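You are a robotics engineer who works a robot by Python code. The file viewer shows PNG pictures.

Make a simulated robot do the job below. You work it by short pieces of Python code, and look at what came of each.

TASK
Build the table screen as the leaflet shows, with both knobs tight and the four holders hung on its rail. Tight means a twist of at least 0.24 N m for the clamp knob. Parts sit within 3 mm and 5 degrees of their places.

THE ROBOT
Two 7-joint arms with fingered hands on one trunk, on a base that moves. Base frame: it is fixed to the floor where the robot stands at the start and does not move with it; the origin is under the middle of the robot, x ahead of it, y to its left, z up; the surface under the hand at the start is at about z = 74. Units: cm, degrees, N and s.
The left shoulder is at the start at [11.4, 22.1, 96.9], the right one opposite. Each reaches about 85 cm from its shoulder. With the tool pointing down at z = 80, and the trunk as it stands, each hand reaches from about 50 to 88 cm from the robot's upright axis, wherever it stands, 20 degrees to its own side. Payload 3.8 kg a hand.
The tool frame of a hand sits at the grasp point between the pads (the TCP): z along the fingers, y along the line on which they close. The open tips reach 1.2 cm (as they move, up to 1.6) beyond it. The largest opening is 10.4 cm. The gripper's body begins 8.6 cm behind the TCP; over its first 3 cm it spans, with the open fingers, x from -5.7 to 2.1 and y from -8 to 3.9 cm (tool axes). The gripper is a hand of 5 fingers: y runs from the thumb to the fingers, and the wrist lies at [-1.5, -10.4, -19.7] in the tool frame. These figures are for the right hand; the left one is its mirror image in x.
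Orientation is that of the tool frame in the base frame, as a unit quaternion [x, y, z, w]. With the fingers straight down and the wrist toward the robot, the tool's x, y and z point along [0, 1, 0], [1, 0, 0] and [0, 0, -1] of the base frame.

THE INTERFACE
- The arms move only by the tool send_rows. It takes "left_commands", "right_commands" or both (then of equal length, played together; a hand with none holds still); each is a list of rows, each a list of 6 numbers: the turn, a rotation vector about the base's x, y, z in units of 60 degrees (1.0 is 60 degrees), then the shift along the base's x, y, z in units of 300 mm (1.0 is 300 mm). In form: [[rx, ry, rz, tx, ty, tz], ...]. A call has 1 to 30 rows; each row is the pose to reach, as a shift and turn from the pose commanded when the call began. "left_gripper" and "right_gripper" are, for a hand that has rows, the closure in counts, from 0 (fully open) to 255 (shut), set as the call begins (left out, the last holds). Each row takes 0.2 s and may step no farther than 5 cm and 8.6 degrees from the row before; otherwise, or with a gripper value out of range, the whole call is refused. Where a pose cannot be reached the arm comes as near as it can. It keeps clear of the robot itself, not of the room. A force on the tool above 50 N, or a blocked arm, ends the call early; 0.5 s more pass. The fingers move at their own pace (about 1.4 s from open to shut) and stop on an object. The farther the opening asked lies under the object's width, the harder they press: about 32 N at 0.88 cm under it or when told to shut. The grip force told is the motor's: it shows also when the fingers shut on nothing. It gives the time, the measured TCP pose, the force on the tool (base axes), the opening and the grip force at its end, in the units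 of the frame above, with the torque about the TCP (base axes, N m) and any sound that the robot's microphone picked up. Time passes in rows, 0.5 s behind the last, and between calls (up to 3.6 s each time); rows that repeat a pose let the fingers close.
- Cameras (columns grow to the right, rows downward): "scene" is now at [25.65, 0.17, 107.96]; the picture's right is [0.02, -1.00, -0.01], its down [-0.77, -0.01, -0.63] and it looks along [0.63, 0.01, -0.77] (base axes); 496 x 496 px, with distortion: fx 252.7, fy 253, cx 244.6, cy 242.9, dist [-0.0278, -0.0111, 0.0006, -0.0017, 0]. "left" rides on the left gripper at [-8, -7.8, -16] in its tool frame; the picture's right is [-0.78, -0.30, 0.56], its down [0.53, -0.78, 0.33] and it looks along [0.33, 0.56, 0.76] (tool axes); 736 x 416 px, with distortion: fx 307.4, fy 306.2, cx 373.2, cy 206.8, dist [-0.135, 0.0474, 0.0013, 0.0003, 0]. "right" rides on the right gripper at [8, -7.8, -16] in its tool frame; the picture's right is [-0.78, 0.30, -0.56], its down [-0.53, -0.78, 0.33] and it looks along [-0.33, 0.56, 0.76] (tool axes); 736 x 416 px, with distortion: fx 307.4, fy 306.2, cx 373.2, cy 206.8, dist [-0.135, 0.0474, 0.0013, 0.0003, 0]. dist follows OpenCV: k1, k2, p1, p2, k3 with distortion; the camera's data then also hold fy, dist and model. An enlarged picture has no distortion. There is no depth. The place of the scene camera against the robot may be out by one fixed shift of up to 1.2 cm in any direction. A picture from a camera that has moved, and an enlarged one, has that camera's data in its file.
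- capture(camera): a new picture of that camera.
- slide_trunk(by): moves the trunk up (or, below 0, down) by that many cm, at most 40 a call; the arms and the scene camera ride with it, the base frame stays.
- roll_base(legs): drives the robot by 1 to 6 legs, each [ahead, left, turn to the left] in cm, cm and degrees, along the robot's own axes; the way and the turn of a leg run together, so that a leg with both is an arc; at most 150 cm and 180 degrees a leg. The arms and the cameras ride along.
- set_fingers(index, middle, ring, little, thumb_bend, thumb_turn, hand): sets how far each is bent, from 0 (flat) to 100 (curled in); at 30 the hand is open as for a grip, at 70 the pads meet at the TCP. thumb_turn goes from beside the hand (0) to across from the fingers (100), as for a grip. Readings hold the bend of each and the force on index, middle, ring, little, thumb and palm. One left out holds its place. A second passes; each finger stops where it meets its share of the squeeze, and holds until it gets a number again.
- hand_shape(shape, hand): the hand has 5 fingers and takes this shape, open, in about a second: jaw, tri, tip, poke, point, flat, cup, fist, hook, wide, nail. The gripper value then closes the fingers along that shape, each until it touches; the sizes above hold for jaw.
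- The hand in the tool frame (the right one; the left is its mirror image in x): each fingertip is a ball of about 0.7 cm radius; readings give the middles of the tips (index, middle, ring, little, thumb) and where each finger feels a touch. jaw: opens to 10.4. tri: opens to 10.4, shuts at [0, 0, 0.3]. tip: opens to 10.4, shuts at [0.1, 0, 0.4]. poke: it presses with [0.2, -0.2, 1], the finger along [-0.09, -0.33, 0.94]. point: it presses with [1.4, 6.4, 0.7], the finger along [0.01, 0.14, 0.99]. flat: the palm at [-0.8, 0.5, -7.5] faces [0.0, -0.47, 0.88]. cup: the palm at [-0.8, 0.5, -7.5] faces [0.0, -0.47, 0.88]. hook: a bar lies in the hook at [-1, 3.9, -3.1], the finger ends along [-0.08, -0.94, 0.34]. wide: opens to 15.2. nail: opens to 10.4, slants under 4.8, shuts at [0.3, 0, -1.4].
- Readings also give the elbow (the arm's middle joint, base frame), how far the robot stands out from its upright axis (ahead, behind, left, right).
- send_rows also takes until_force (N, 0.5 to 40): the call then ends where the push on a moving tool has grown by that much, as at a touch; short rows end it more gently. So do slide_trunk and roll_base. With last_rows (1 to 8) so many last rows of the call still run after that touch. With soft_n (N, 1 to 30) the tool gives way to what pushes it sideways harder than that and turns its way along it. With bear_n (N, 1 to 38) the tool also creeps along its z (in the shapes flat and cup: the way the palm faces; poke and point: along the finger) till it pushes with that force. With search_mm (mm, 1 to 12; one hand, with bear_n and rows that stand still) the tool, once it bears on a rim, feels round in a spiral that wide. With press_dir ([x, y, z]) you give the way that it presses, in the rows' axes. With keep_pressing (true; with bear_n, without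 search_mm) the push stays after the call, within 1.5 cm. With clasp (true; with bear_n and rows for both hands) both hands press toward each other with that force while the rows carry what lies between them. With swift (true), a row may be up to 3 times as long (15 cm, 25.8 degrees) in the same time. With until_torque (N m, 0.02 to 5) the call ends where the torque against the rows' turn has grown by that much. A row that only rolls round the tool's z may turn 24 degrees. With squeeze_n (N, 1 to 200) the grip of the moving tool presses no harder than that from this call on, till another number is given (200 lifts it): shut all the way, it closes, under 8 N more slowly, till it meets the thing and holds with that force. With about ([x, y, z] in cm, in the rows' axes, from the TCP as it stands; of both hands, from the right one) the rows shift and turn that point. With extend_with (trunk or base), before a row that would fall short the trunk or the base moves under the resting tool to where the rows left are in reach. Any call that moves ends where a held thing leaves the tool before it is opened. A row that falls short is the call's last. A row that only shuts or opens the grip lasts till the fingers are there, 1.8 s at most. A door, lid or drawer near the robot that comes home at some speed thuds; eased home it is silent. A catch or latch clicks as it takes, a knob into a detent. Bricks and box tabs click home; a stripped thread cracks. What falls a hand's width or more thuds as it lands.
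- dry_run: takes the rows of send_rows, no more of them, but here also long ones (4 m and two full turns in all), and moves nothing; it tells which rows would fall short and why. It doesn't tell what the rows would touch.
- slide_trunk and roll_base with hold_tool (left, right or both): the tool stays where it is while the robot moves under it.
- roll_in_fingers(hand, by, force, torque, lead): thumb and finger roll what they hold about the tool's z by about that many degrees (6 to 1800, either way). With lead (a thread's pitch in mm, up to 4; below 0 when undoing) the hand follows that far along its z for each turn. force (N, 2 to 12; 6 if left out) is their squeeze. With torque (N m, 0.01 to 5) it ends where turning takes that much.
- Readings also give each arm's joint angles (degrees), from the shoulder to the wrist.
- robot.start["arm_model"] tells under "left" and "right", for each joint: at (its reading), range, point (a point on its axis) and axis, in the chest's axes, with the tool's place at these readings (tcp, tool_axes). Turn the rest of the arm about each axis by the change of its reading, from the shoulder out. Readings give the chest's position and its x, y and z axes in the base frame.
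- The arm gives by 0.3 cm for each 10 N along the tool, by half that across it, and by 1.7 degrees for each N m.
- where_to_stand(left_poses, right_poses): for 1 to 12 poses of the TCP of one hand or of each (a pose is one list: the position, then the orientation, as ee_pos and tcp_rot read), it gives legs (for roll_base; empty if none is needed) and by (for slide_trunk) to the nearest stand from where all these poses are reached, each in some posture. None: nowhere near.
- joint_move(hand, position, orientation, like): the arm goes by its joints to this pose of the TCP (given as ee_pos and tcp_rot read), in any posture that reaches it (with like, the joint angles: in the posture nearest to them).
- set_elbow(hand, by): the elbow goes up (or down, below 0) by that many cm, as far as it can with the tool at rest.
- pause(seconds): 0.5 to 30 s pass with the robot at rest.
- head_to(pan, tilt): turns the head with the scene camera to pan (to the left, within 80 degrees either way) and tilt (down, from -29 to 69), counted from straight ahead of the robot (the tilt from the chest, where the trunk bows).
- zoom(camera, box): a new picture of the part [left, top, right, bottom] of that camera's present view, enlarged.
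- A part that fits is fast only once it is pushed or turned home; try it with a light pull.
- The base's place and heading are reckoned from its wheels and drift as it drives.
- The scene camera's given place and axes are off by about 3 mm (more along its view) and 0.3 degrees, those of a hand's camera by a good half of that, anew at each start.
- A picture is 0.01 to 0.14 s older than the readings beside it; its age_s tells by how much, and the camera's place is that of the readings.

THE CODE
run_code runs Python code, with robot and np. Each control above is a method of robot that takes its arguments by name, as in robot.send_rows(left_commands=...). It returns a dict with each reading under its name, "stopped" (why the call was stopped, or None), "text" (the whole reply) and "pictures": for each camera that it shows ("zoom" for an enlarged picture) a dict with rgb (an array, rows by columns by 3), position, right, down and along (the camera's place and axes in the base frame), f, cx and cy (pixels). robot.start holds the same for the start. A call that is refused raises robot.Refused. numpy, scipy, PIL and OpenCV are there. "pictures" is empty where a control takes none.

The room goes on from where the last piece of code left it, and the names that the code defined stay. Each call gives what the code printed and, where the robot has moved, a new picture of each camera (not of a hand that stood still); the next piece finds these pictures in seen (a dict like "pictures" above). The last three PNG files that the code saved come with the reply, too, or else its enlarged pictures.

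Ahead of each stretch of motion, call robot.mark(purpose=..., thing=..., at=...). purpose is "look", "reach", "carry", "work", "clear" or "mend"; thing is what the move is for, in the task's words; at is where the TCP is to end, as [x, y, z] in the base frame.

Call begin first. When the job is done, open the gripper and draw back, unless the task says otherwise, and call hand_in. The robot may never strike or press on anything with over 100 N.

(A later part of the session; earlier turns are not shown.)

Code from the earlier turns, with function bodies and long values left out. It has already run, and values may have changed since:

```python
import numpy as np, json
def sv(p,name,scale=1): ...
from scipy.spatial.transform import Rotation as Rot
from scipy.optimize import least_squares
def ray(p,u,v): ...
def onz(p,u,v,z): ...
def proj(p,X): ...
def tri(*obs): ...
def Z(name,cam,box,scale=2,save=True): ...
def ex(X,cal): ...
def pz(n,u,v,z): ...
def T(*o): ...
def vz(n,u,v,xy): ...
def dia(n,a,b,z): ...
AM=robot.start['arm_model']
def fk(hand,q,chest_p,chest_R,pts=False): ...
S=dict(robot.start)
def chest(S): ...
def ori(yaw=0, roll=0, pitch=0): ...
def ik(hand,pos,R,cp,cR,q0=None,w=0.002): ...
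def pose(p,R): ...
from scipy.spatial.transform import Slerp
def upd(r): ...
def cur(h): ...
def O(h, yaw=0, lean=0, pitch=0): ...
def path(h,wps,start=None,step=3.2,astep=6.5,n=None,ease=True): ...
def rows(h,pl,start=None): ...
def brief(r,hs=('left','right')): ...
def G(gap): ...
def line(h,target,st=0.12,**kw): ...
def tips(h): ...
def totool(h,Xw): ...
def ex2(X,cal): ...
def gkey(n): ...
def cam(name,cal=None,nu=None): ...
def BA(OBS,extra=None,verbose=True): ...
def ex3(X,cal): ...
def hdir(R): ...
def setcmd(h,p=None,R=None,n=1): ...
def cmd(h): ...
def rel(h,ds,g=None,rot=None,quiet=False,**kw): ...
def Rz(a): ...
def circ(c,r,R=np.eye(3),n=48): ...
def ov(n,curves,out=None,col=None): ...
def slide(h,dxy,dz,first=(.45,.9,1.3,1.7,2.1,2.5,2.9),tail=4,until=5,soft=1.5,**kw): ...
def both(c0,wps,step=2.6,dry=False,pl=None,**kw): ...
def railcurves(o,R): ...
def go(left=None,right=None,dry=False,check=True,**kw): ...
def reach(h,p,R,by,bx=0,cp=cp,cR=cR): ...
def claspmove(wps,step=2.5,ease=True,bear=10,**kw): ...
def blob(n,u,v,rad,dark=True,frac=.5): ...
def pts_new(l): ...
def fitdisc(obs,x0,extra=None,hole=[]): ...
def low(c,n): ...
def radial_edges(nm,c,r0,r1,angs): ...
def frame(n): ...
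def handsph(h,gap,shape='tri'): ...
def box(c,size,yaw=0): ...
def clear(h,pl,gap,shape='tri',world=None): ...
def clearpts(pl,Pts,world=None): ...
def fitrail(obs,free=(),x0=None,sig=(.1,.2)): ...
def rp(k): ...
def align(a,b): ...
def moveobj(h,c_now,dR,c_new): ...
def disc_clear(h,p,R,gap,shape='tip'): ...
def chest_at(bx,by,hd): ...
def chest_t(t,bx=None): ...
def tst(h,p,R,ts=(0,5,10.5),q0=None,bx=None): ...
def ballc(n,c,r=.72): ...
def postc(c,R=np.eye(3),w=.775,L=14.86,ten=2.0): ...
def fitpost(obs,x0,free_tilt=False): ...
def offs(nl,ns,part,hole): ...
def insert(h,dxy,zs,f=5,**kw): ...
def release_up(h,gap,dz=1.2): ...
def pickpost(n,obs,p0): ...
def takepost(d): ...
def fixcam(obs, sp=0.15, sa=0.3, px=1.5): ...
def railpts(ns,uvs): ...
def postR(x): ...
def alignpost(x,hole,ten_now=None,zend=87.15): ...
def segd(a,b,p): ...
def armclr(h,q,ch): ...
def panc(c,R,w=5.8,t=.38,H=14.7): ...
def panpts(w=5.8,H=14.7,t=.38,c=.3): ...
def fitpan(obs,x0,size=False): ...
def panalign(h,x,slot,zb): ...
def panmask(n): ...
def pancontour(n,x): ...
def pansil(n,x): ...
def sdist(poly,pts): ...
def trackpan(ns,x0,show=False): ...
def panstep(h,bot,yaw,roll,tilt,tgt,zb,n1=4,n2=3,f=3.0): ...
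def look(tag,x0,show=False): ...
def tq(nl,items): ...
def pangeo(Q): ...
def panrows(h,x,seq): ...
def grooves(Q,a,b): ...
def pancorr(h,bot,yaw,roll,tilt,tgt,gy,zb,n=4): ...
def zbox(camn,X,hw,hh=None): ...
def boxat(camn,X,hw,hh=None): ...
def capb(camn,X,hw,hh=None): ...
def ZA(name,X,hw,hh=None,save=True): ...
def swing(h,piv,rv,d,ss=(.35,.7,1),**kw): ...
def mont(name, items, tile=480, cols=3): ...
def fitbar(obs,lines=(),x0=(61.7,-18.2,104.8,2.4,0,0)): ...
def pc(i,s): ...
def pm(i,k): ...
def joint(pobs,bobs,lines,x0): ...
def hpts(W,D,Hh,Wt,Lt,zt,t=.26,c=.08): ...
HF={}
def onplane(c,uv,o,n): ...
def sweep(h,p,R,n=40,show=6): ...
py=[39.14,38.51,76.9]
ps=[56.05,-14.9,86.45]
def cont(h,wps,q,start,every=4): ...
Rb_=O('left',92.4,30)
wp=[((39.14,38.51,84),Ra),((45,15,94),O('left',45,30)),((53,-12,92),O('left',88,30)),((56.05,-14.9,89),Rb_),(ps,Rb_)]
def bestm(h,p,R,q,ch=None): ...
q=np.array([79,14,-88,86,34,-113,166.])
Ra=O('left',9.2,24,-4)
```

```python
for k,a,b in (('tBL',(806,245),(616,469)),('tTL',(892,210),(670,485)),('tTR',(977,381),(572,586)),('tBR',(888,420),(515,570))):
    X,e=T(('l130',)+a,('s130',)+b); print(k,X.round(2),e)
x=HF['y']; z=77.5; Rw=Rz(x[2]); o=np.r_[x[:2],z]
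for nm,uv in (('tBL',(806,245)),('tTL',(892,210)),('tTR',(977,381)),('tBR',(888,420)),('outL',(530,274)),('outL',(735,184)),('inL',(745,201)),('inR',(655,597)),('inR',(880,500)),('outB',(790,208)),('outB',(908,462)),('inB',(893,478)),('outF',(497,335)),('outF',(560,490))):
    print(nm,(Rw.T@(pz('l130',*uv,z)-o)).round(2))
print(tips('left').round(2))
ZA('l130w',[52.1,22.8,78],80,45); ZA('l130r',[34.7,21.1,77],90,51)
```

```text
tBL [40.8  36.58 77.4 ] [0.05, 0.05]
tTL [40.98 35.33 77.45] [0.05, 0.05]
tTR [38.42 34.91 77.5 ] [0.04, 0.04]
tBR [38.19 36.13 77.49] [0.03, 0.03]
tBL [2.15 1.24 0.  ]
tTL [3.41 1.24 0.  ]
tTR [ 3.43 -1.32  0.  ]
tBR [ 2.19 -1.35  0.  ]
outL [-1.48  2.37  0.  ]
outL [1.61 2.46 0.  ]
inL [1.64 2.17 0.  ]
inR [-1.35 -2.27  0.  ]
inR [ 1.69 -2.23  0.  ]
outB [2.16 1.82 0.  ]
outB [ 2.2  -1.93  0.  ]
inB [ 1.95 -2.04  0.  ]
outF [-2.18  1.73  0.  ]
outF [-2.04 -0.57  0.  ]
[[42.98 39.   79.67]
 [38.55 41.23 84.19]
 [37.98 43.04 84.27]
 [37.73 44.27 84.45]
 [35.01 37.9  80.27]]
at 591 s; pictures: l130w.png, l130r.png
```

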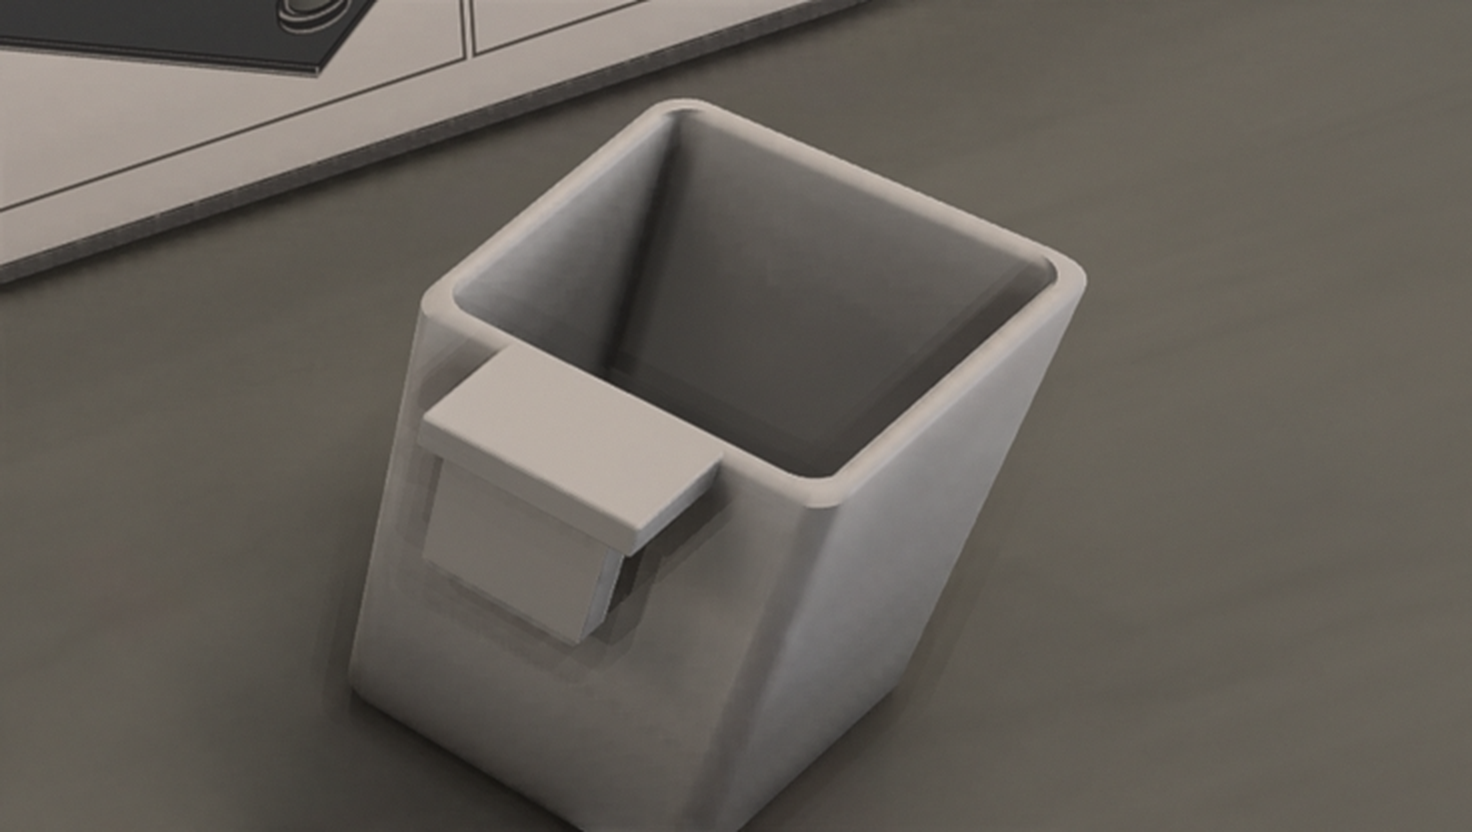

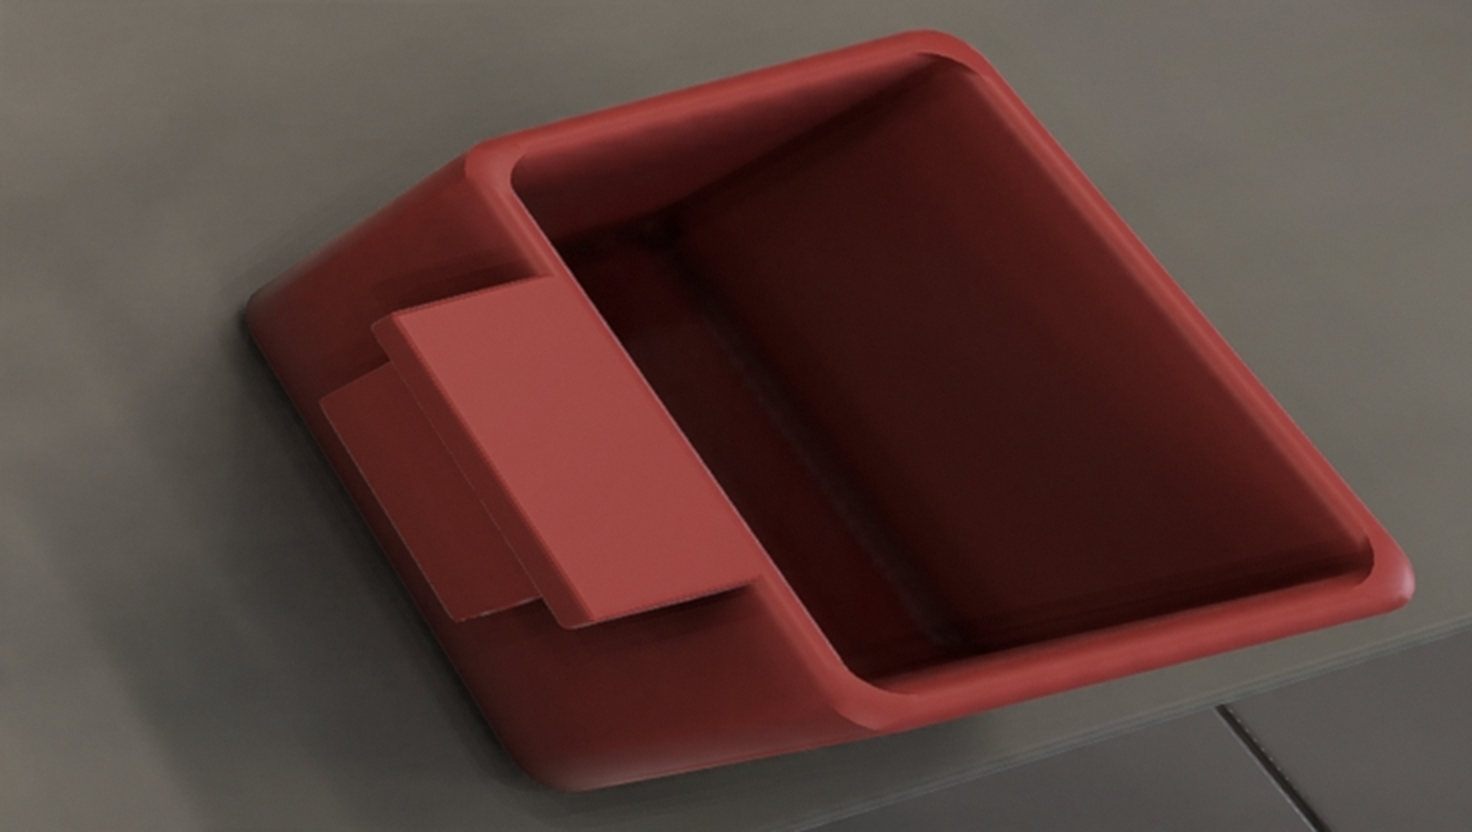

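```python
d=np.array([.12,-.1,0])
r=rel('left',[d*.5+[0,0,-.8],d+[0,0,-2.0],d+[0,0,-3.0],d+[0,0,-3.4]],g=G(5.9),until_force=3)
r=rel('left',[[0,0,0]],g=255,squeeze_n=9)
print(S['left_fingertips'][0],S['left_fingertips'][4],tips('left')[[0,4]].round(2))
ZA('l131',[39.14,38,77],130,73); ZA('s131',[39.14,38.5,77],24)
```

```text
t 592.9 stopped: None
  left [39.07, 38.36, 76.86] F [0.6, 0.2, -0.5] M [0.01, 0.02, 0.03] gap 6.15 gf 0.0 ff [0.0, 0.0, 0.1, 0.0, 0.0, 0.0]
   > left joints allow a turn about the tool's z of: [30.0, -20.0]
t 594.4 stopped: None
  left [39.07, 38.36, 76.87] F [0.4, -0.4, 0.3] M [0.0, 0.0, 0.0] gap 4.53 gf 9.1 ff [9.0, 0.0, 0.0, 0.0, 8.9, 0.0]
   > left_mean force: [0.13, 0.01, -0.16]
   > left_touch: [[-0.03, 2.41, 0.35], -, -, -, [-0.01, -2.6, 0.29]]
   > right_mean force: [-0.3, 0.31, -0.02]
   > left joints allow a turn about the tool's z of: [30.0, -20.0]
[0.02, 2.81, 0.39] [-0.06, -3.13, 0.29] [[41.85 38.59 76.33]
 [35.98 37.77 76.82]]
at 594 s; pictures: scene, left, l131.png, s131.png
```

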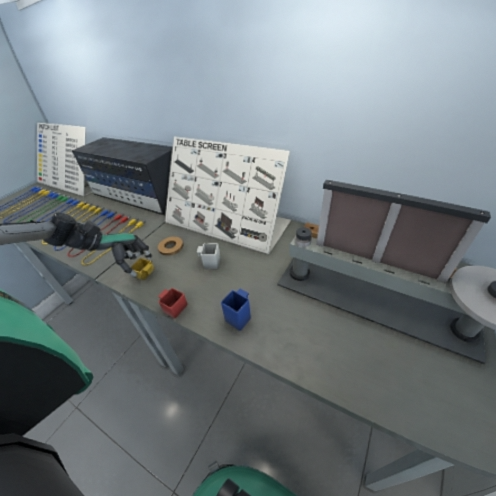

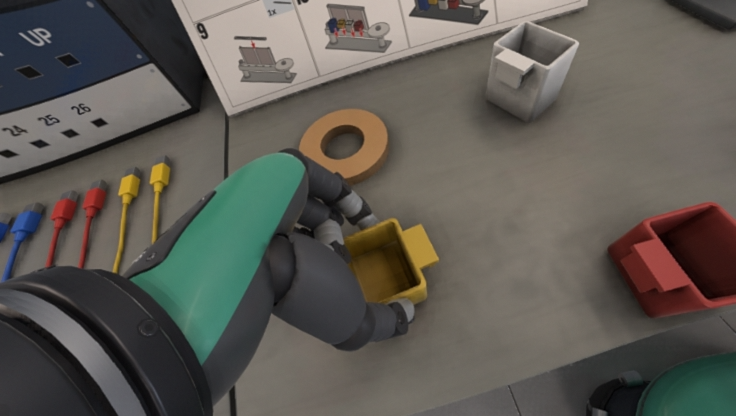

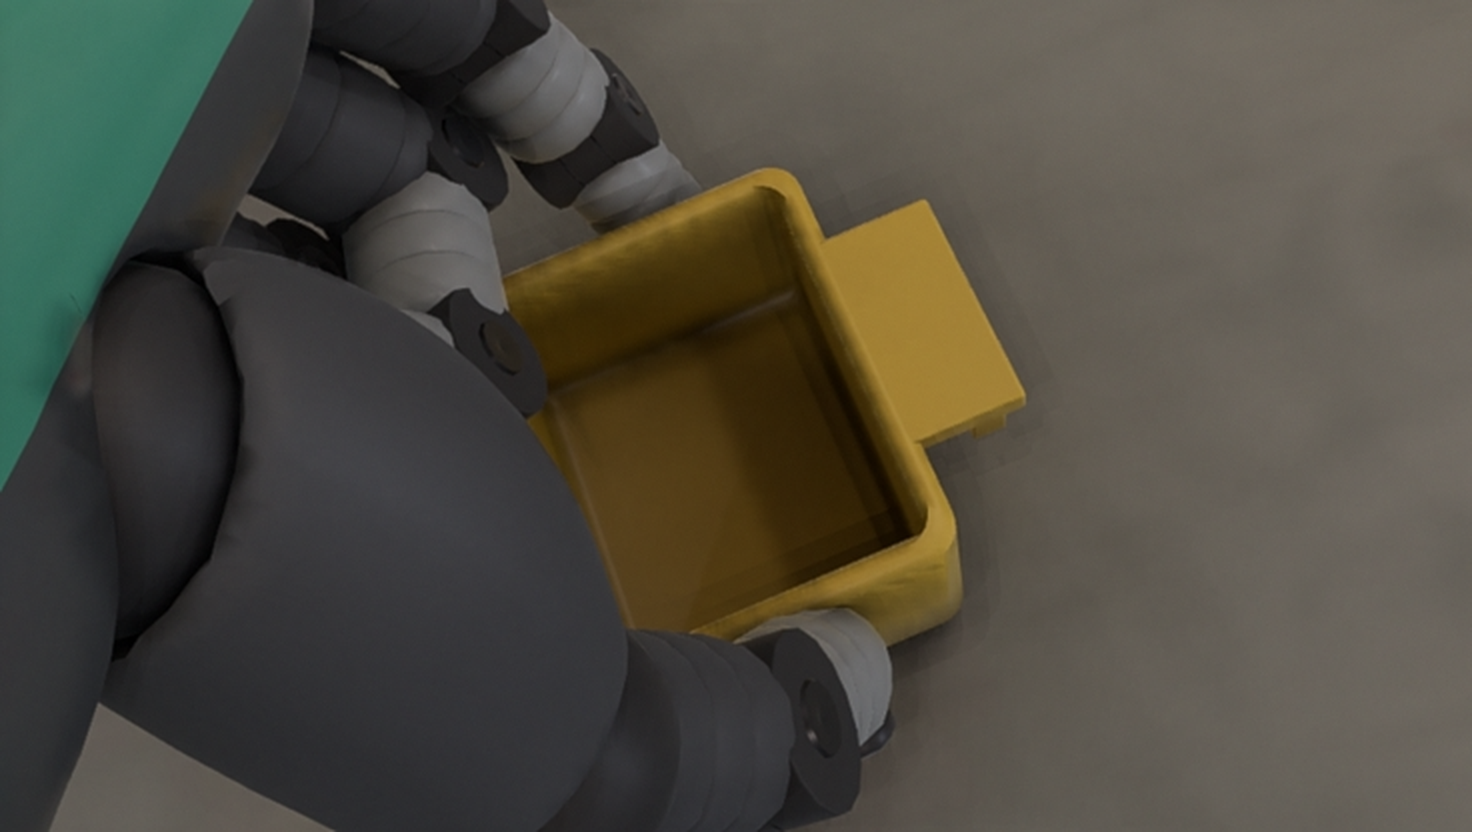

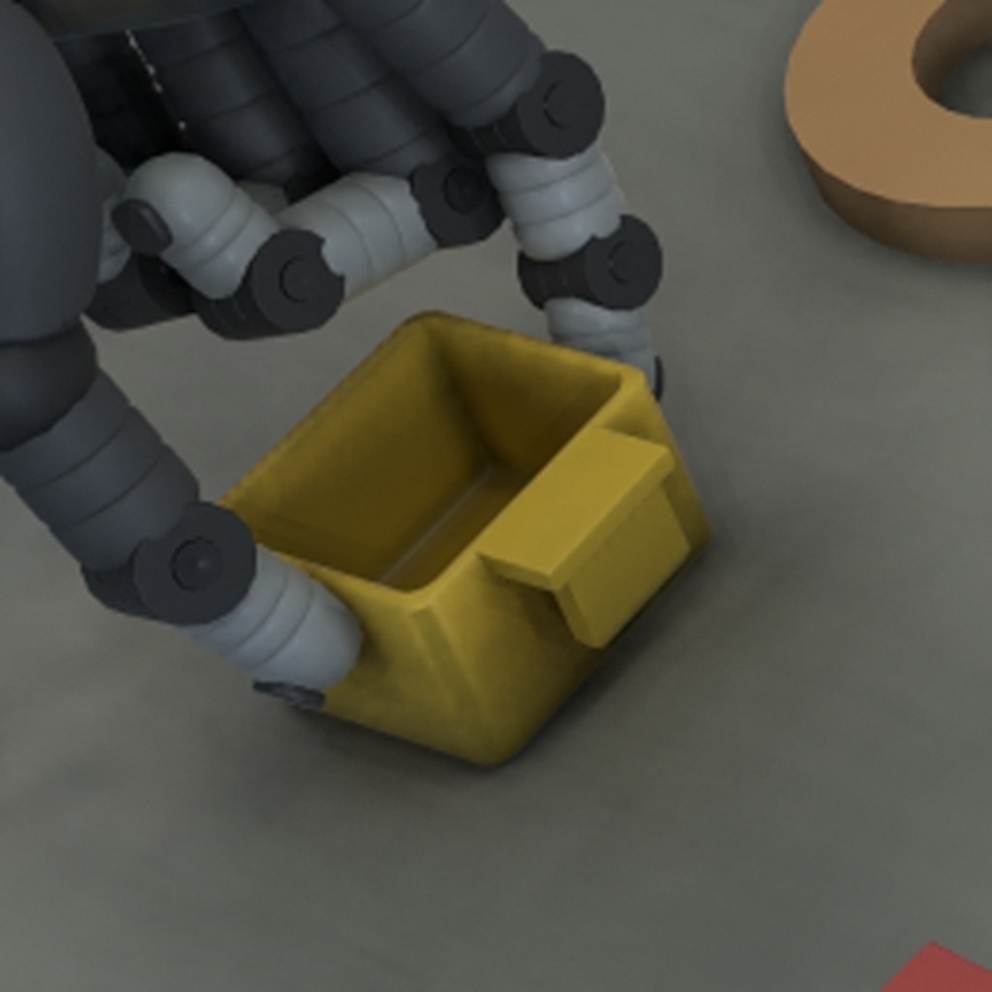

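```python
HW,HD,TW,TL=2.47,2.17,1.29,3.42
HM={'tBL':[HD,TW,0],'tBR':[HD,-TW,0],'tTL':[TL,TW,0],'tTR':[TL,-TW,0],'uTL':[TL,TW,-.38],'uTR':[TL,-TW,-.38]}
HM={k:np.array(v,float) for k,v in HM.items()}
EDG={'oL':([-1,HW,0],[1,HW,0]),'oR':([-1,-HW,0],[1,-HW,0]),'oB':([HD,1,0],[HD,-1,0]),'oF':([-HD,1,0],[-HD,-1,0]),
     'iL':([-1,HW-.26,0],[1,HW-.26,0]),'iR':([-1,-HW+.26,0],[1,-HW+.26,0]),'iB':([HD-.26,1,0],[HD-.26,-1,0]),'iF':([-HD+.26,1,0],[-HD+.26,-1,0])}
def fith(obs,lines=(),x0=None,upright=0.):
    def res(x):
        R=postR(x); o=[]
        for n,k,uv in obs:
            c=cam(n); X=x[:3]+R@(HM[k] if isinstance(k,str) else np.array(k)); o+=list((proj(c,[X])[0]-np.array(uv))/c['f']*((X-c['position'])@c['along']))
        for n,k,uv in lines:
            a,b=EDG[k] if isinstance(k,str) else k
            o_,d=ray(cam(n),*uv); A=x[:3]+R@np.array(a); B=x[:3]+R@np.array(b); nn=np.cross(d,B-A); o.append((A-o_)@nn/np.linalg.norm(nn))
        return np.r_[o,upright*x[4:6]]
    s=least_squares(res,x0); return s.x,s.fun.round(2)
x,res=fith([('l131','tBL',(823,241)),('l131','tTL',(926,200)),('l131','tTR',(1026,398)),('l131','tBR',(916,441)),('s131','tBL',(604,428)),('s131','tTL',(669,447)),('s131','tTR',(549,575)),('s131','tBR',(479,555))],
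  [('l131','oL',(505,275)),('l131','oL',(750,173)),('l131','iR',(695,633)),('l131','iR',(910,540)),('s131','oF',(230,490)),('s131','oF',(400,327)),('s131','oL',(460,317)),('s131','oL',(620,365))],x0=[39.1,38.4,77.5,-80.5,0,0],upright=.02)
print(x.round(2),res)
def intool(h,x):
    p,R=cur(h); return R.T@(x[:3]-p), R.T@postR(x)
def handfor(TH,c,yaw=2.4,roll=0,tilt=0):
    Rh=postR([0,0,0,yaw,roll,tilt])@TH[1].T; return np.array(c)-Rh@TH[0],Rh
TH=intool('left',x); print(TH[0].round(2))
# tongue from the white holder
xw,res=fith([('l130w','tBR',(506,348)),('l130w','tTR',(424,415)),('l130w','tTL',(637,531)),('l130w','tBL',(723,453)),('l130w','uTL',(631,556)),('l130w','uTR',(419,441)),('s129w','tTR',(99,866)),('s129w','tBR',(163,864)),('s129w','tTL',(74,956)),('s129w','tBL',(139,955))],[('l130w','oF',(730,112)),('l130w','oF',(1050,247)),('l130w','oR',(450,272)),('l130w','oR',(640,113))],x0=[52.1,22.8,80,119.6,0,0],upright=.05); print(xw.round(2),res)
o=xw[:3]; Rw=postR(xw)
for xx in (3.3,3.36): print([(Rw.T@(onplane(cam('l130w'),uv,o+Rw@[xx,0,0],Rw[:,0])-o)).round(2) for uv in ((424,557),(578,643),(443,460),(610,552))])
print([(Rw.T@(onplane(cam('l130w'),uv,o+Rw@[0,.95,0],Rw[:,1])-o)).round(2) for uv in ((578,643),(604,622),(625,556))])
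```

```text
[ 38.85  38.52  77.53 -80.37  -0.58   0.22] [ 0.02 -0.02 -0.02 -0.03 -0.01 -0.04  0.02 -0.01 -0.06  0.02  0.    0.04
 -0.02  0.04 -0.02  0.02 -0.   -0.02 -0.04 -0.02 -0.02  0.01  0.02 -0.01
 -0.01  0.  ]
[-0.1  -0.24 -0.67]
[ 52.09  22.87  79.82 119.84   0.42   0.64] [-0.03 -0.03 -0.02 -0.05  0.02 -0.07 -0.02  0.   -0.01 -0.03 -0.03 -0.01
 -0.    0.05 -0.01  0.08 -0.03  0.06 -0.03  0.07  0.02  0.02  0.05 -0.01
  0.02  0.03]
[array([ 3.3 , -0.98, -1.86]), array([ 3.3 ,  0.99, -1.87]), array([ 3.3 , -1.01, -0.56]), array([ 3.3 ,  1.03, -0.6 ])]
[array([ 3.36, -0.94, -1.8 ]), array([ 3.36,  1.02, -1.81]), array([ 3.36, -0.97, -0.5 ]), array([ 3.36,  1.06, -0.54])]
[array([ 3.21,  0.95, -1.97]), array([ 2.78,  0.95, -1.99]), array([ 2.78,  0.95, -1.08])]
at 594 s; pictures: none, as the robot has not moved
```

```python
o=x[:3]; Rw=postR(x)
print([(Rw.T@(onplane(cam('l131'),uv,o+Rw@[0,0,-1.9],Rw[:,2])-o)).round(2) for uv in ((975,437),(1006,424))])
print([(Rw.T@(onplane(cam('s131'),uv,o+Rw@[0,-.97,0],Rw[:,1])-o)).round(2) for uv in ((575,638),(598,648),(551,590),(572,593))])
SLOT={k:rp('slot%d'%k) for k in range(1,5)}
TX=3.2
def hang(k,dz=0): return SLOT[k]+Rz(2.4)@[-TX,0,.38+dz]
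WS={'screen':box([61.69,-18.23,94.7],[1.8,27.1,16.2],2.4),'rail':box(list(rp([0,-18.95,-2])),[4.57,42.8,4],2.4),'knob':box([60.03,-1.76,88],[3.9,3.9,3.4]),'disc':box([61.66,-39.6,87.3],[14,14,1.2]),'leaflet':box([68,30,87],[13,41,27],3),
 'b':box([40.02,5.38,78],[7,5,7.7],-5),'w':box([52.1,22.8,77],[7,5,6],120),'r':box([34.7,21.1,76.3],[7,5,4.5],91.6)}
ph,Rh=handfor(TH,hang(2,2.6)); pe,Re=handfor(TH,hang(2,0)); print(ph.round(2),pe.round(2))
p,R=cmd('left'); mid=lambda s:Slerp([0,1],Rot.from_matrix([R,Rh]))(s).as_matrix()
wp=[(p+[.3,-.3,4],R),((44,29,87.5),mid(.15)),((51,10,91),mid(.5)),((52.5,-8,91),mid(.88)),(ph+[-.4,0,0],Rh)]
pl=go(left=wp+[(pe,Re)],dry=True); print(clear('left',pl['left'],4.6,'tip',WS))
cont('left',wp+[(pe,Re)],np.array(S['left_joint angles']),(p,R));
```

```text
[array([ 2.94, -0.96, -1.9 ]), array([ 3.34, -0.96, -1.9 ])]
[array([ 2.9 , -0.97, -1.73]), array([ 3.28, -0.97, -1.8 ]), array([ 2.88, -0.97, -0.76]), array([ 3.29, -0.97, -0.67])]
[ 56.23 -14.7   88.99] [ 56.23 -14.7   86.39]
23 ['every row is in reach']
{'screen': (2.1, 22), 'rail': (1.2, 8)}
   [39. 38. 78.] [ 52.  90. -80.  64. 158. -44. -49.] m6 e0.01 [  6.  29. 113.]
   [43. 32. 86.] [ 83. 101. -94.  91. 120. -37.  -4.] m44 e0.00 [  1.  29. 115.]
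   [48. 21. 90.] [ 81.  98. -86. 114.  70. -40.  66.] m30 e0.00 [  3.  29. 115.]
   [51.  9. 91.] [ 83.  80. -85. 124.  45. -68. 111.] m20 e0.00 [ 12.  28. 113.]
   [52. -3. 91.] [ 100.   49. -102.  119.   49.  -95.  151.] m20 e0.00 [ 26.  20. 115.]
   [ 56. -15.  89.] [ 106.   14. -111.   89.   69.  -99.  172.] m0 e0.01 [ 34.   5. 117.]
   [ 56. -15.  86.] [ 100.   13. -110.   85.   65.  -99.  172.] m0 e0.01 [ 34.   4. 115.]
at 594 s; pictures: scene
```

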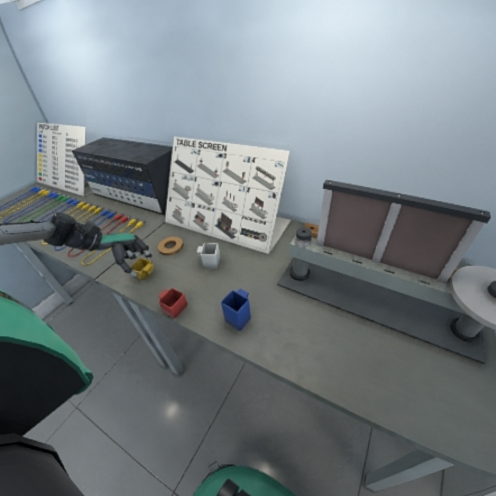

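```python
TX=3.12
ph,Rh=handfor(TH,hang(2,2.5))
robot.mark(purpose='carry',thing='yellow holder',at=list(ph-[0,0,2.5]))
wp=[(p+[.3,-.3,4],R),((44,29,87.5),mid(.15)),((51,10,91),mid(.5)),((52.5,-8,91),mid(.88)),(ph+[-.5,0,0],Rh)]
r=go(left=wp,step=3.0,astep=5.5)
print(S['left_fingertips'][0],S['left_fingertips'][4])
ZA('l132',SLOT[2]+[-1,0,1],130,73); ZA('s132',SLOT[2]+[-2,0,1],40); ZA('r132',SLOT[2]+[-2,0,1],70,40)
```

```text
t 599.4 stopped: None
  left [55.86, -14.66, 88.91] F [-0.1, 0.5, 0.4] M [0.01, -0.03, 0.03] gap 4.49 gf 9.1 ff [8.6, 0.0, 0.0, 0.1, 8.7, 0.1]
   > left_touch: [[0.02, 2.39, 0.46], -, -, -, [0.07, -2.76, 0.3]]
   > left joints allow a turn about the tool's z of: [360.0, -10.0]
  err left [0.051 0.033 0.021] 0.3 q [84.3, 16.4, -85.9, 88.2, 44.2, -114.8, 162.0]
[0.02, 2.81, 0.39] [0.01, -3.19, 0.32]
at 599 s; pictures: scene, left, l132.png, s132.png, r132.png
```

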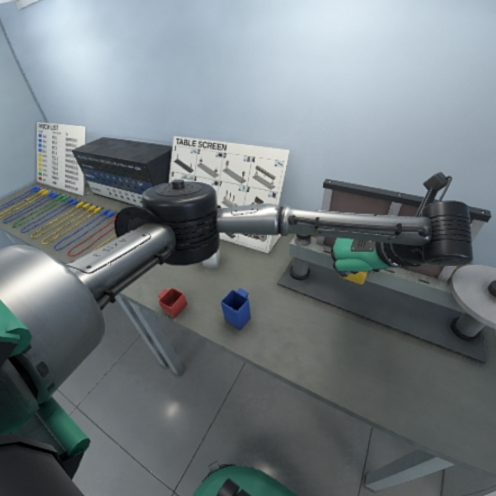

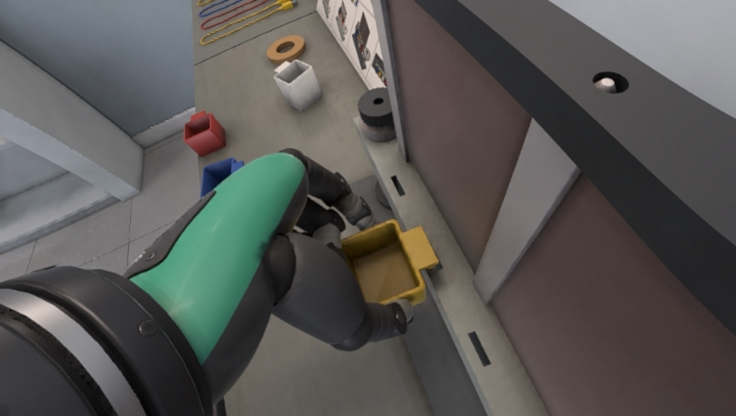

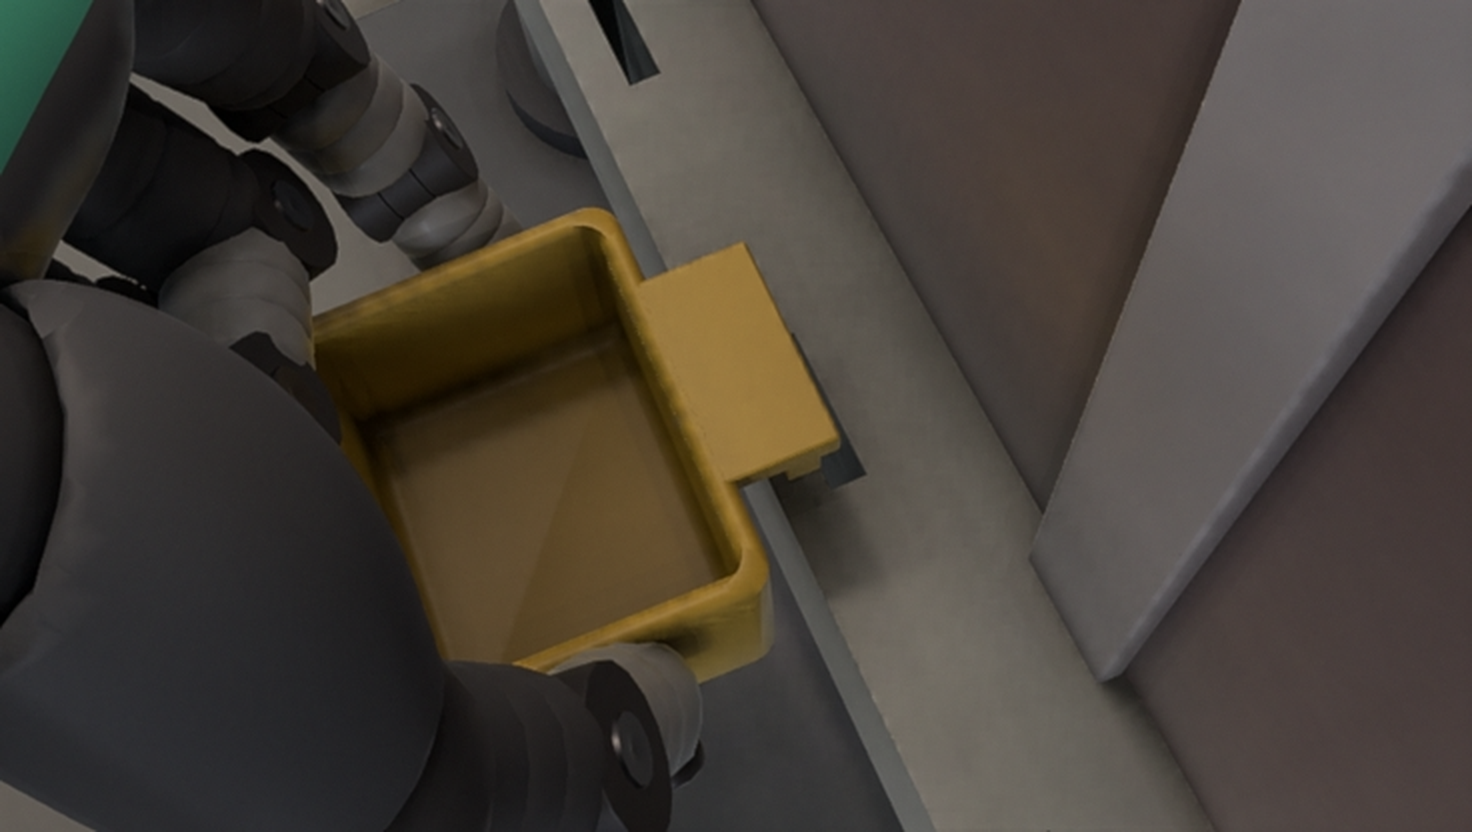

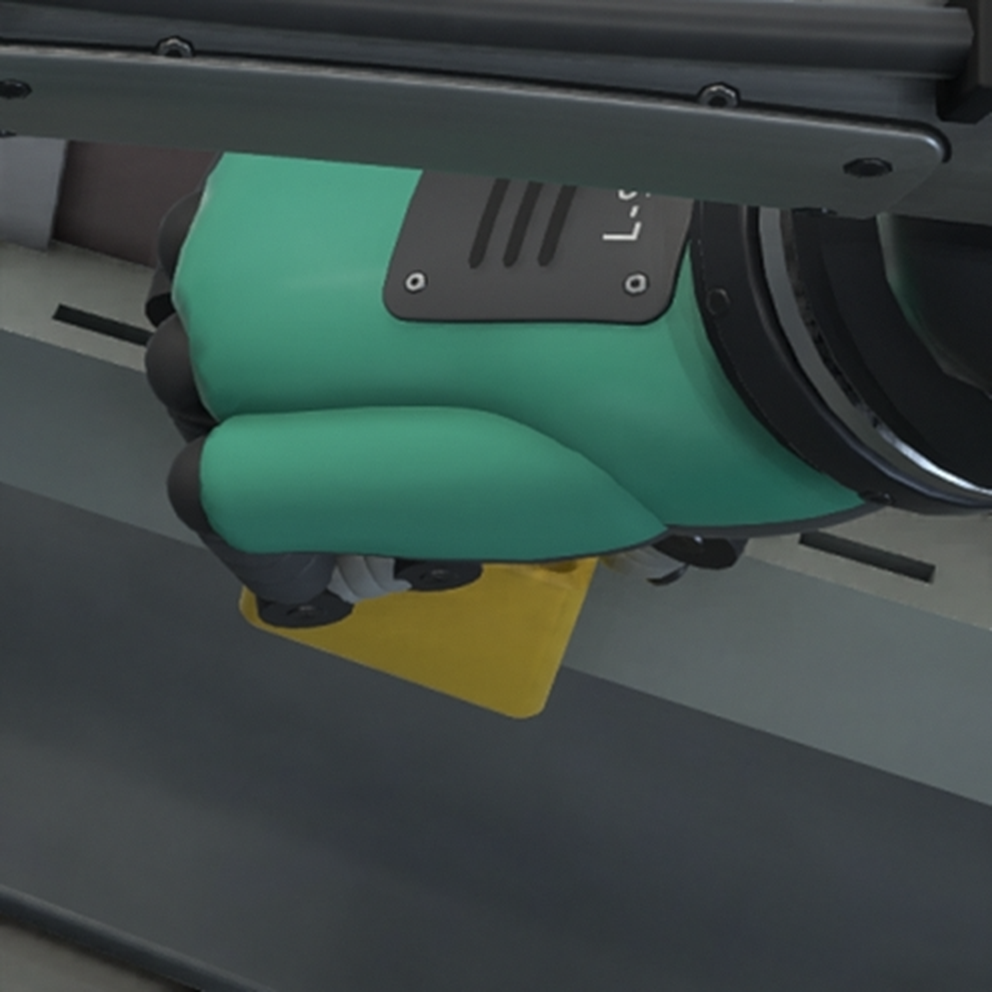

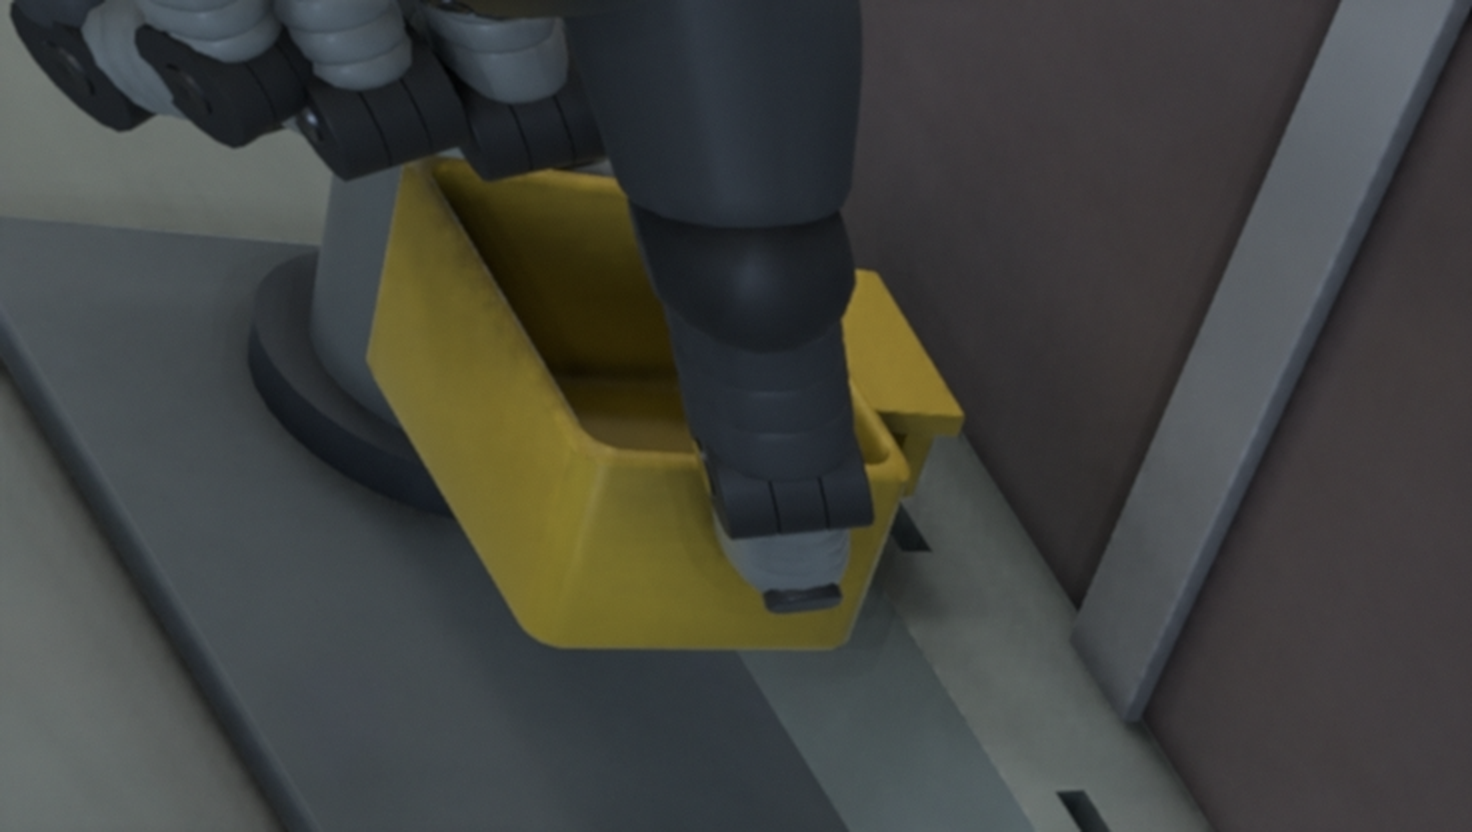

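```python
ZA('l132b',SLOT[2]+[-.3,0,1],62,35); ZA('r132b',SLOT[2]+[0,-1,1.2],34,19); ZA('l132c',SLOT[3],50,28)
```

```text
at 599 s; pictures: l132b.png, r132b.png, l132c.png
```

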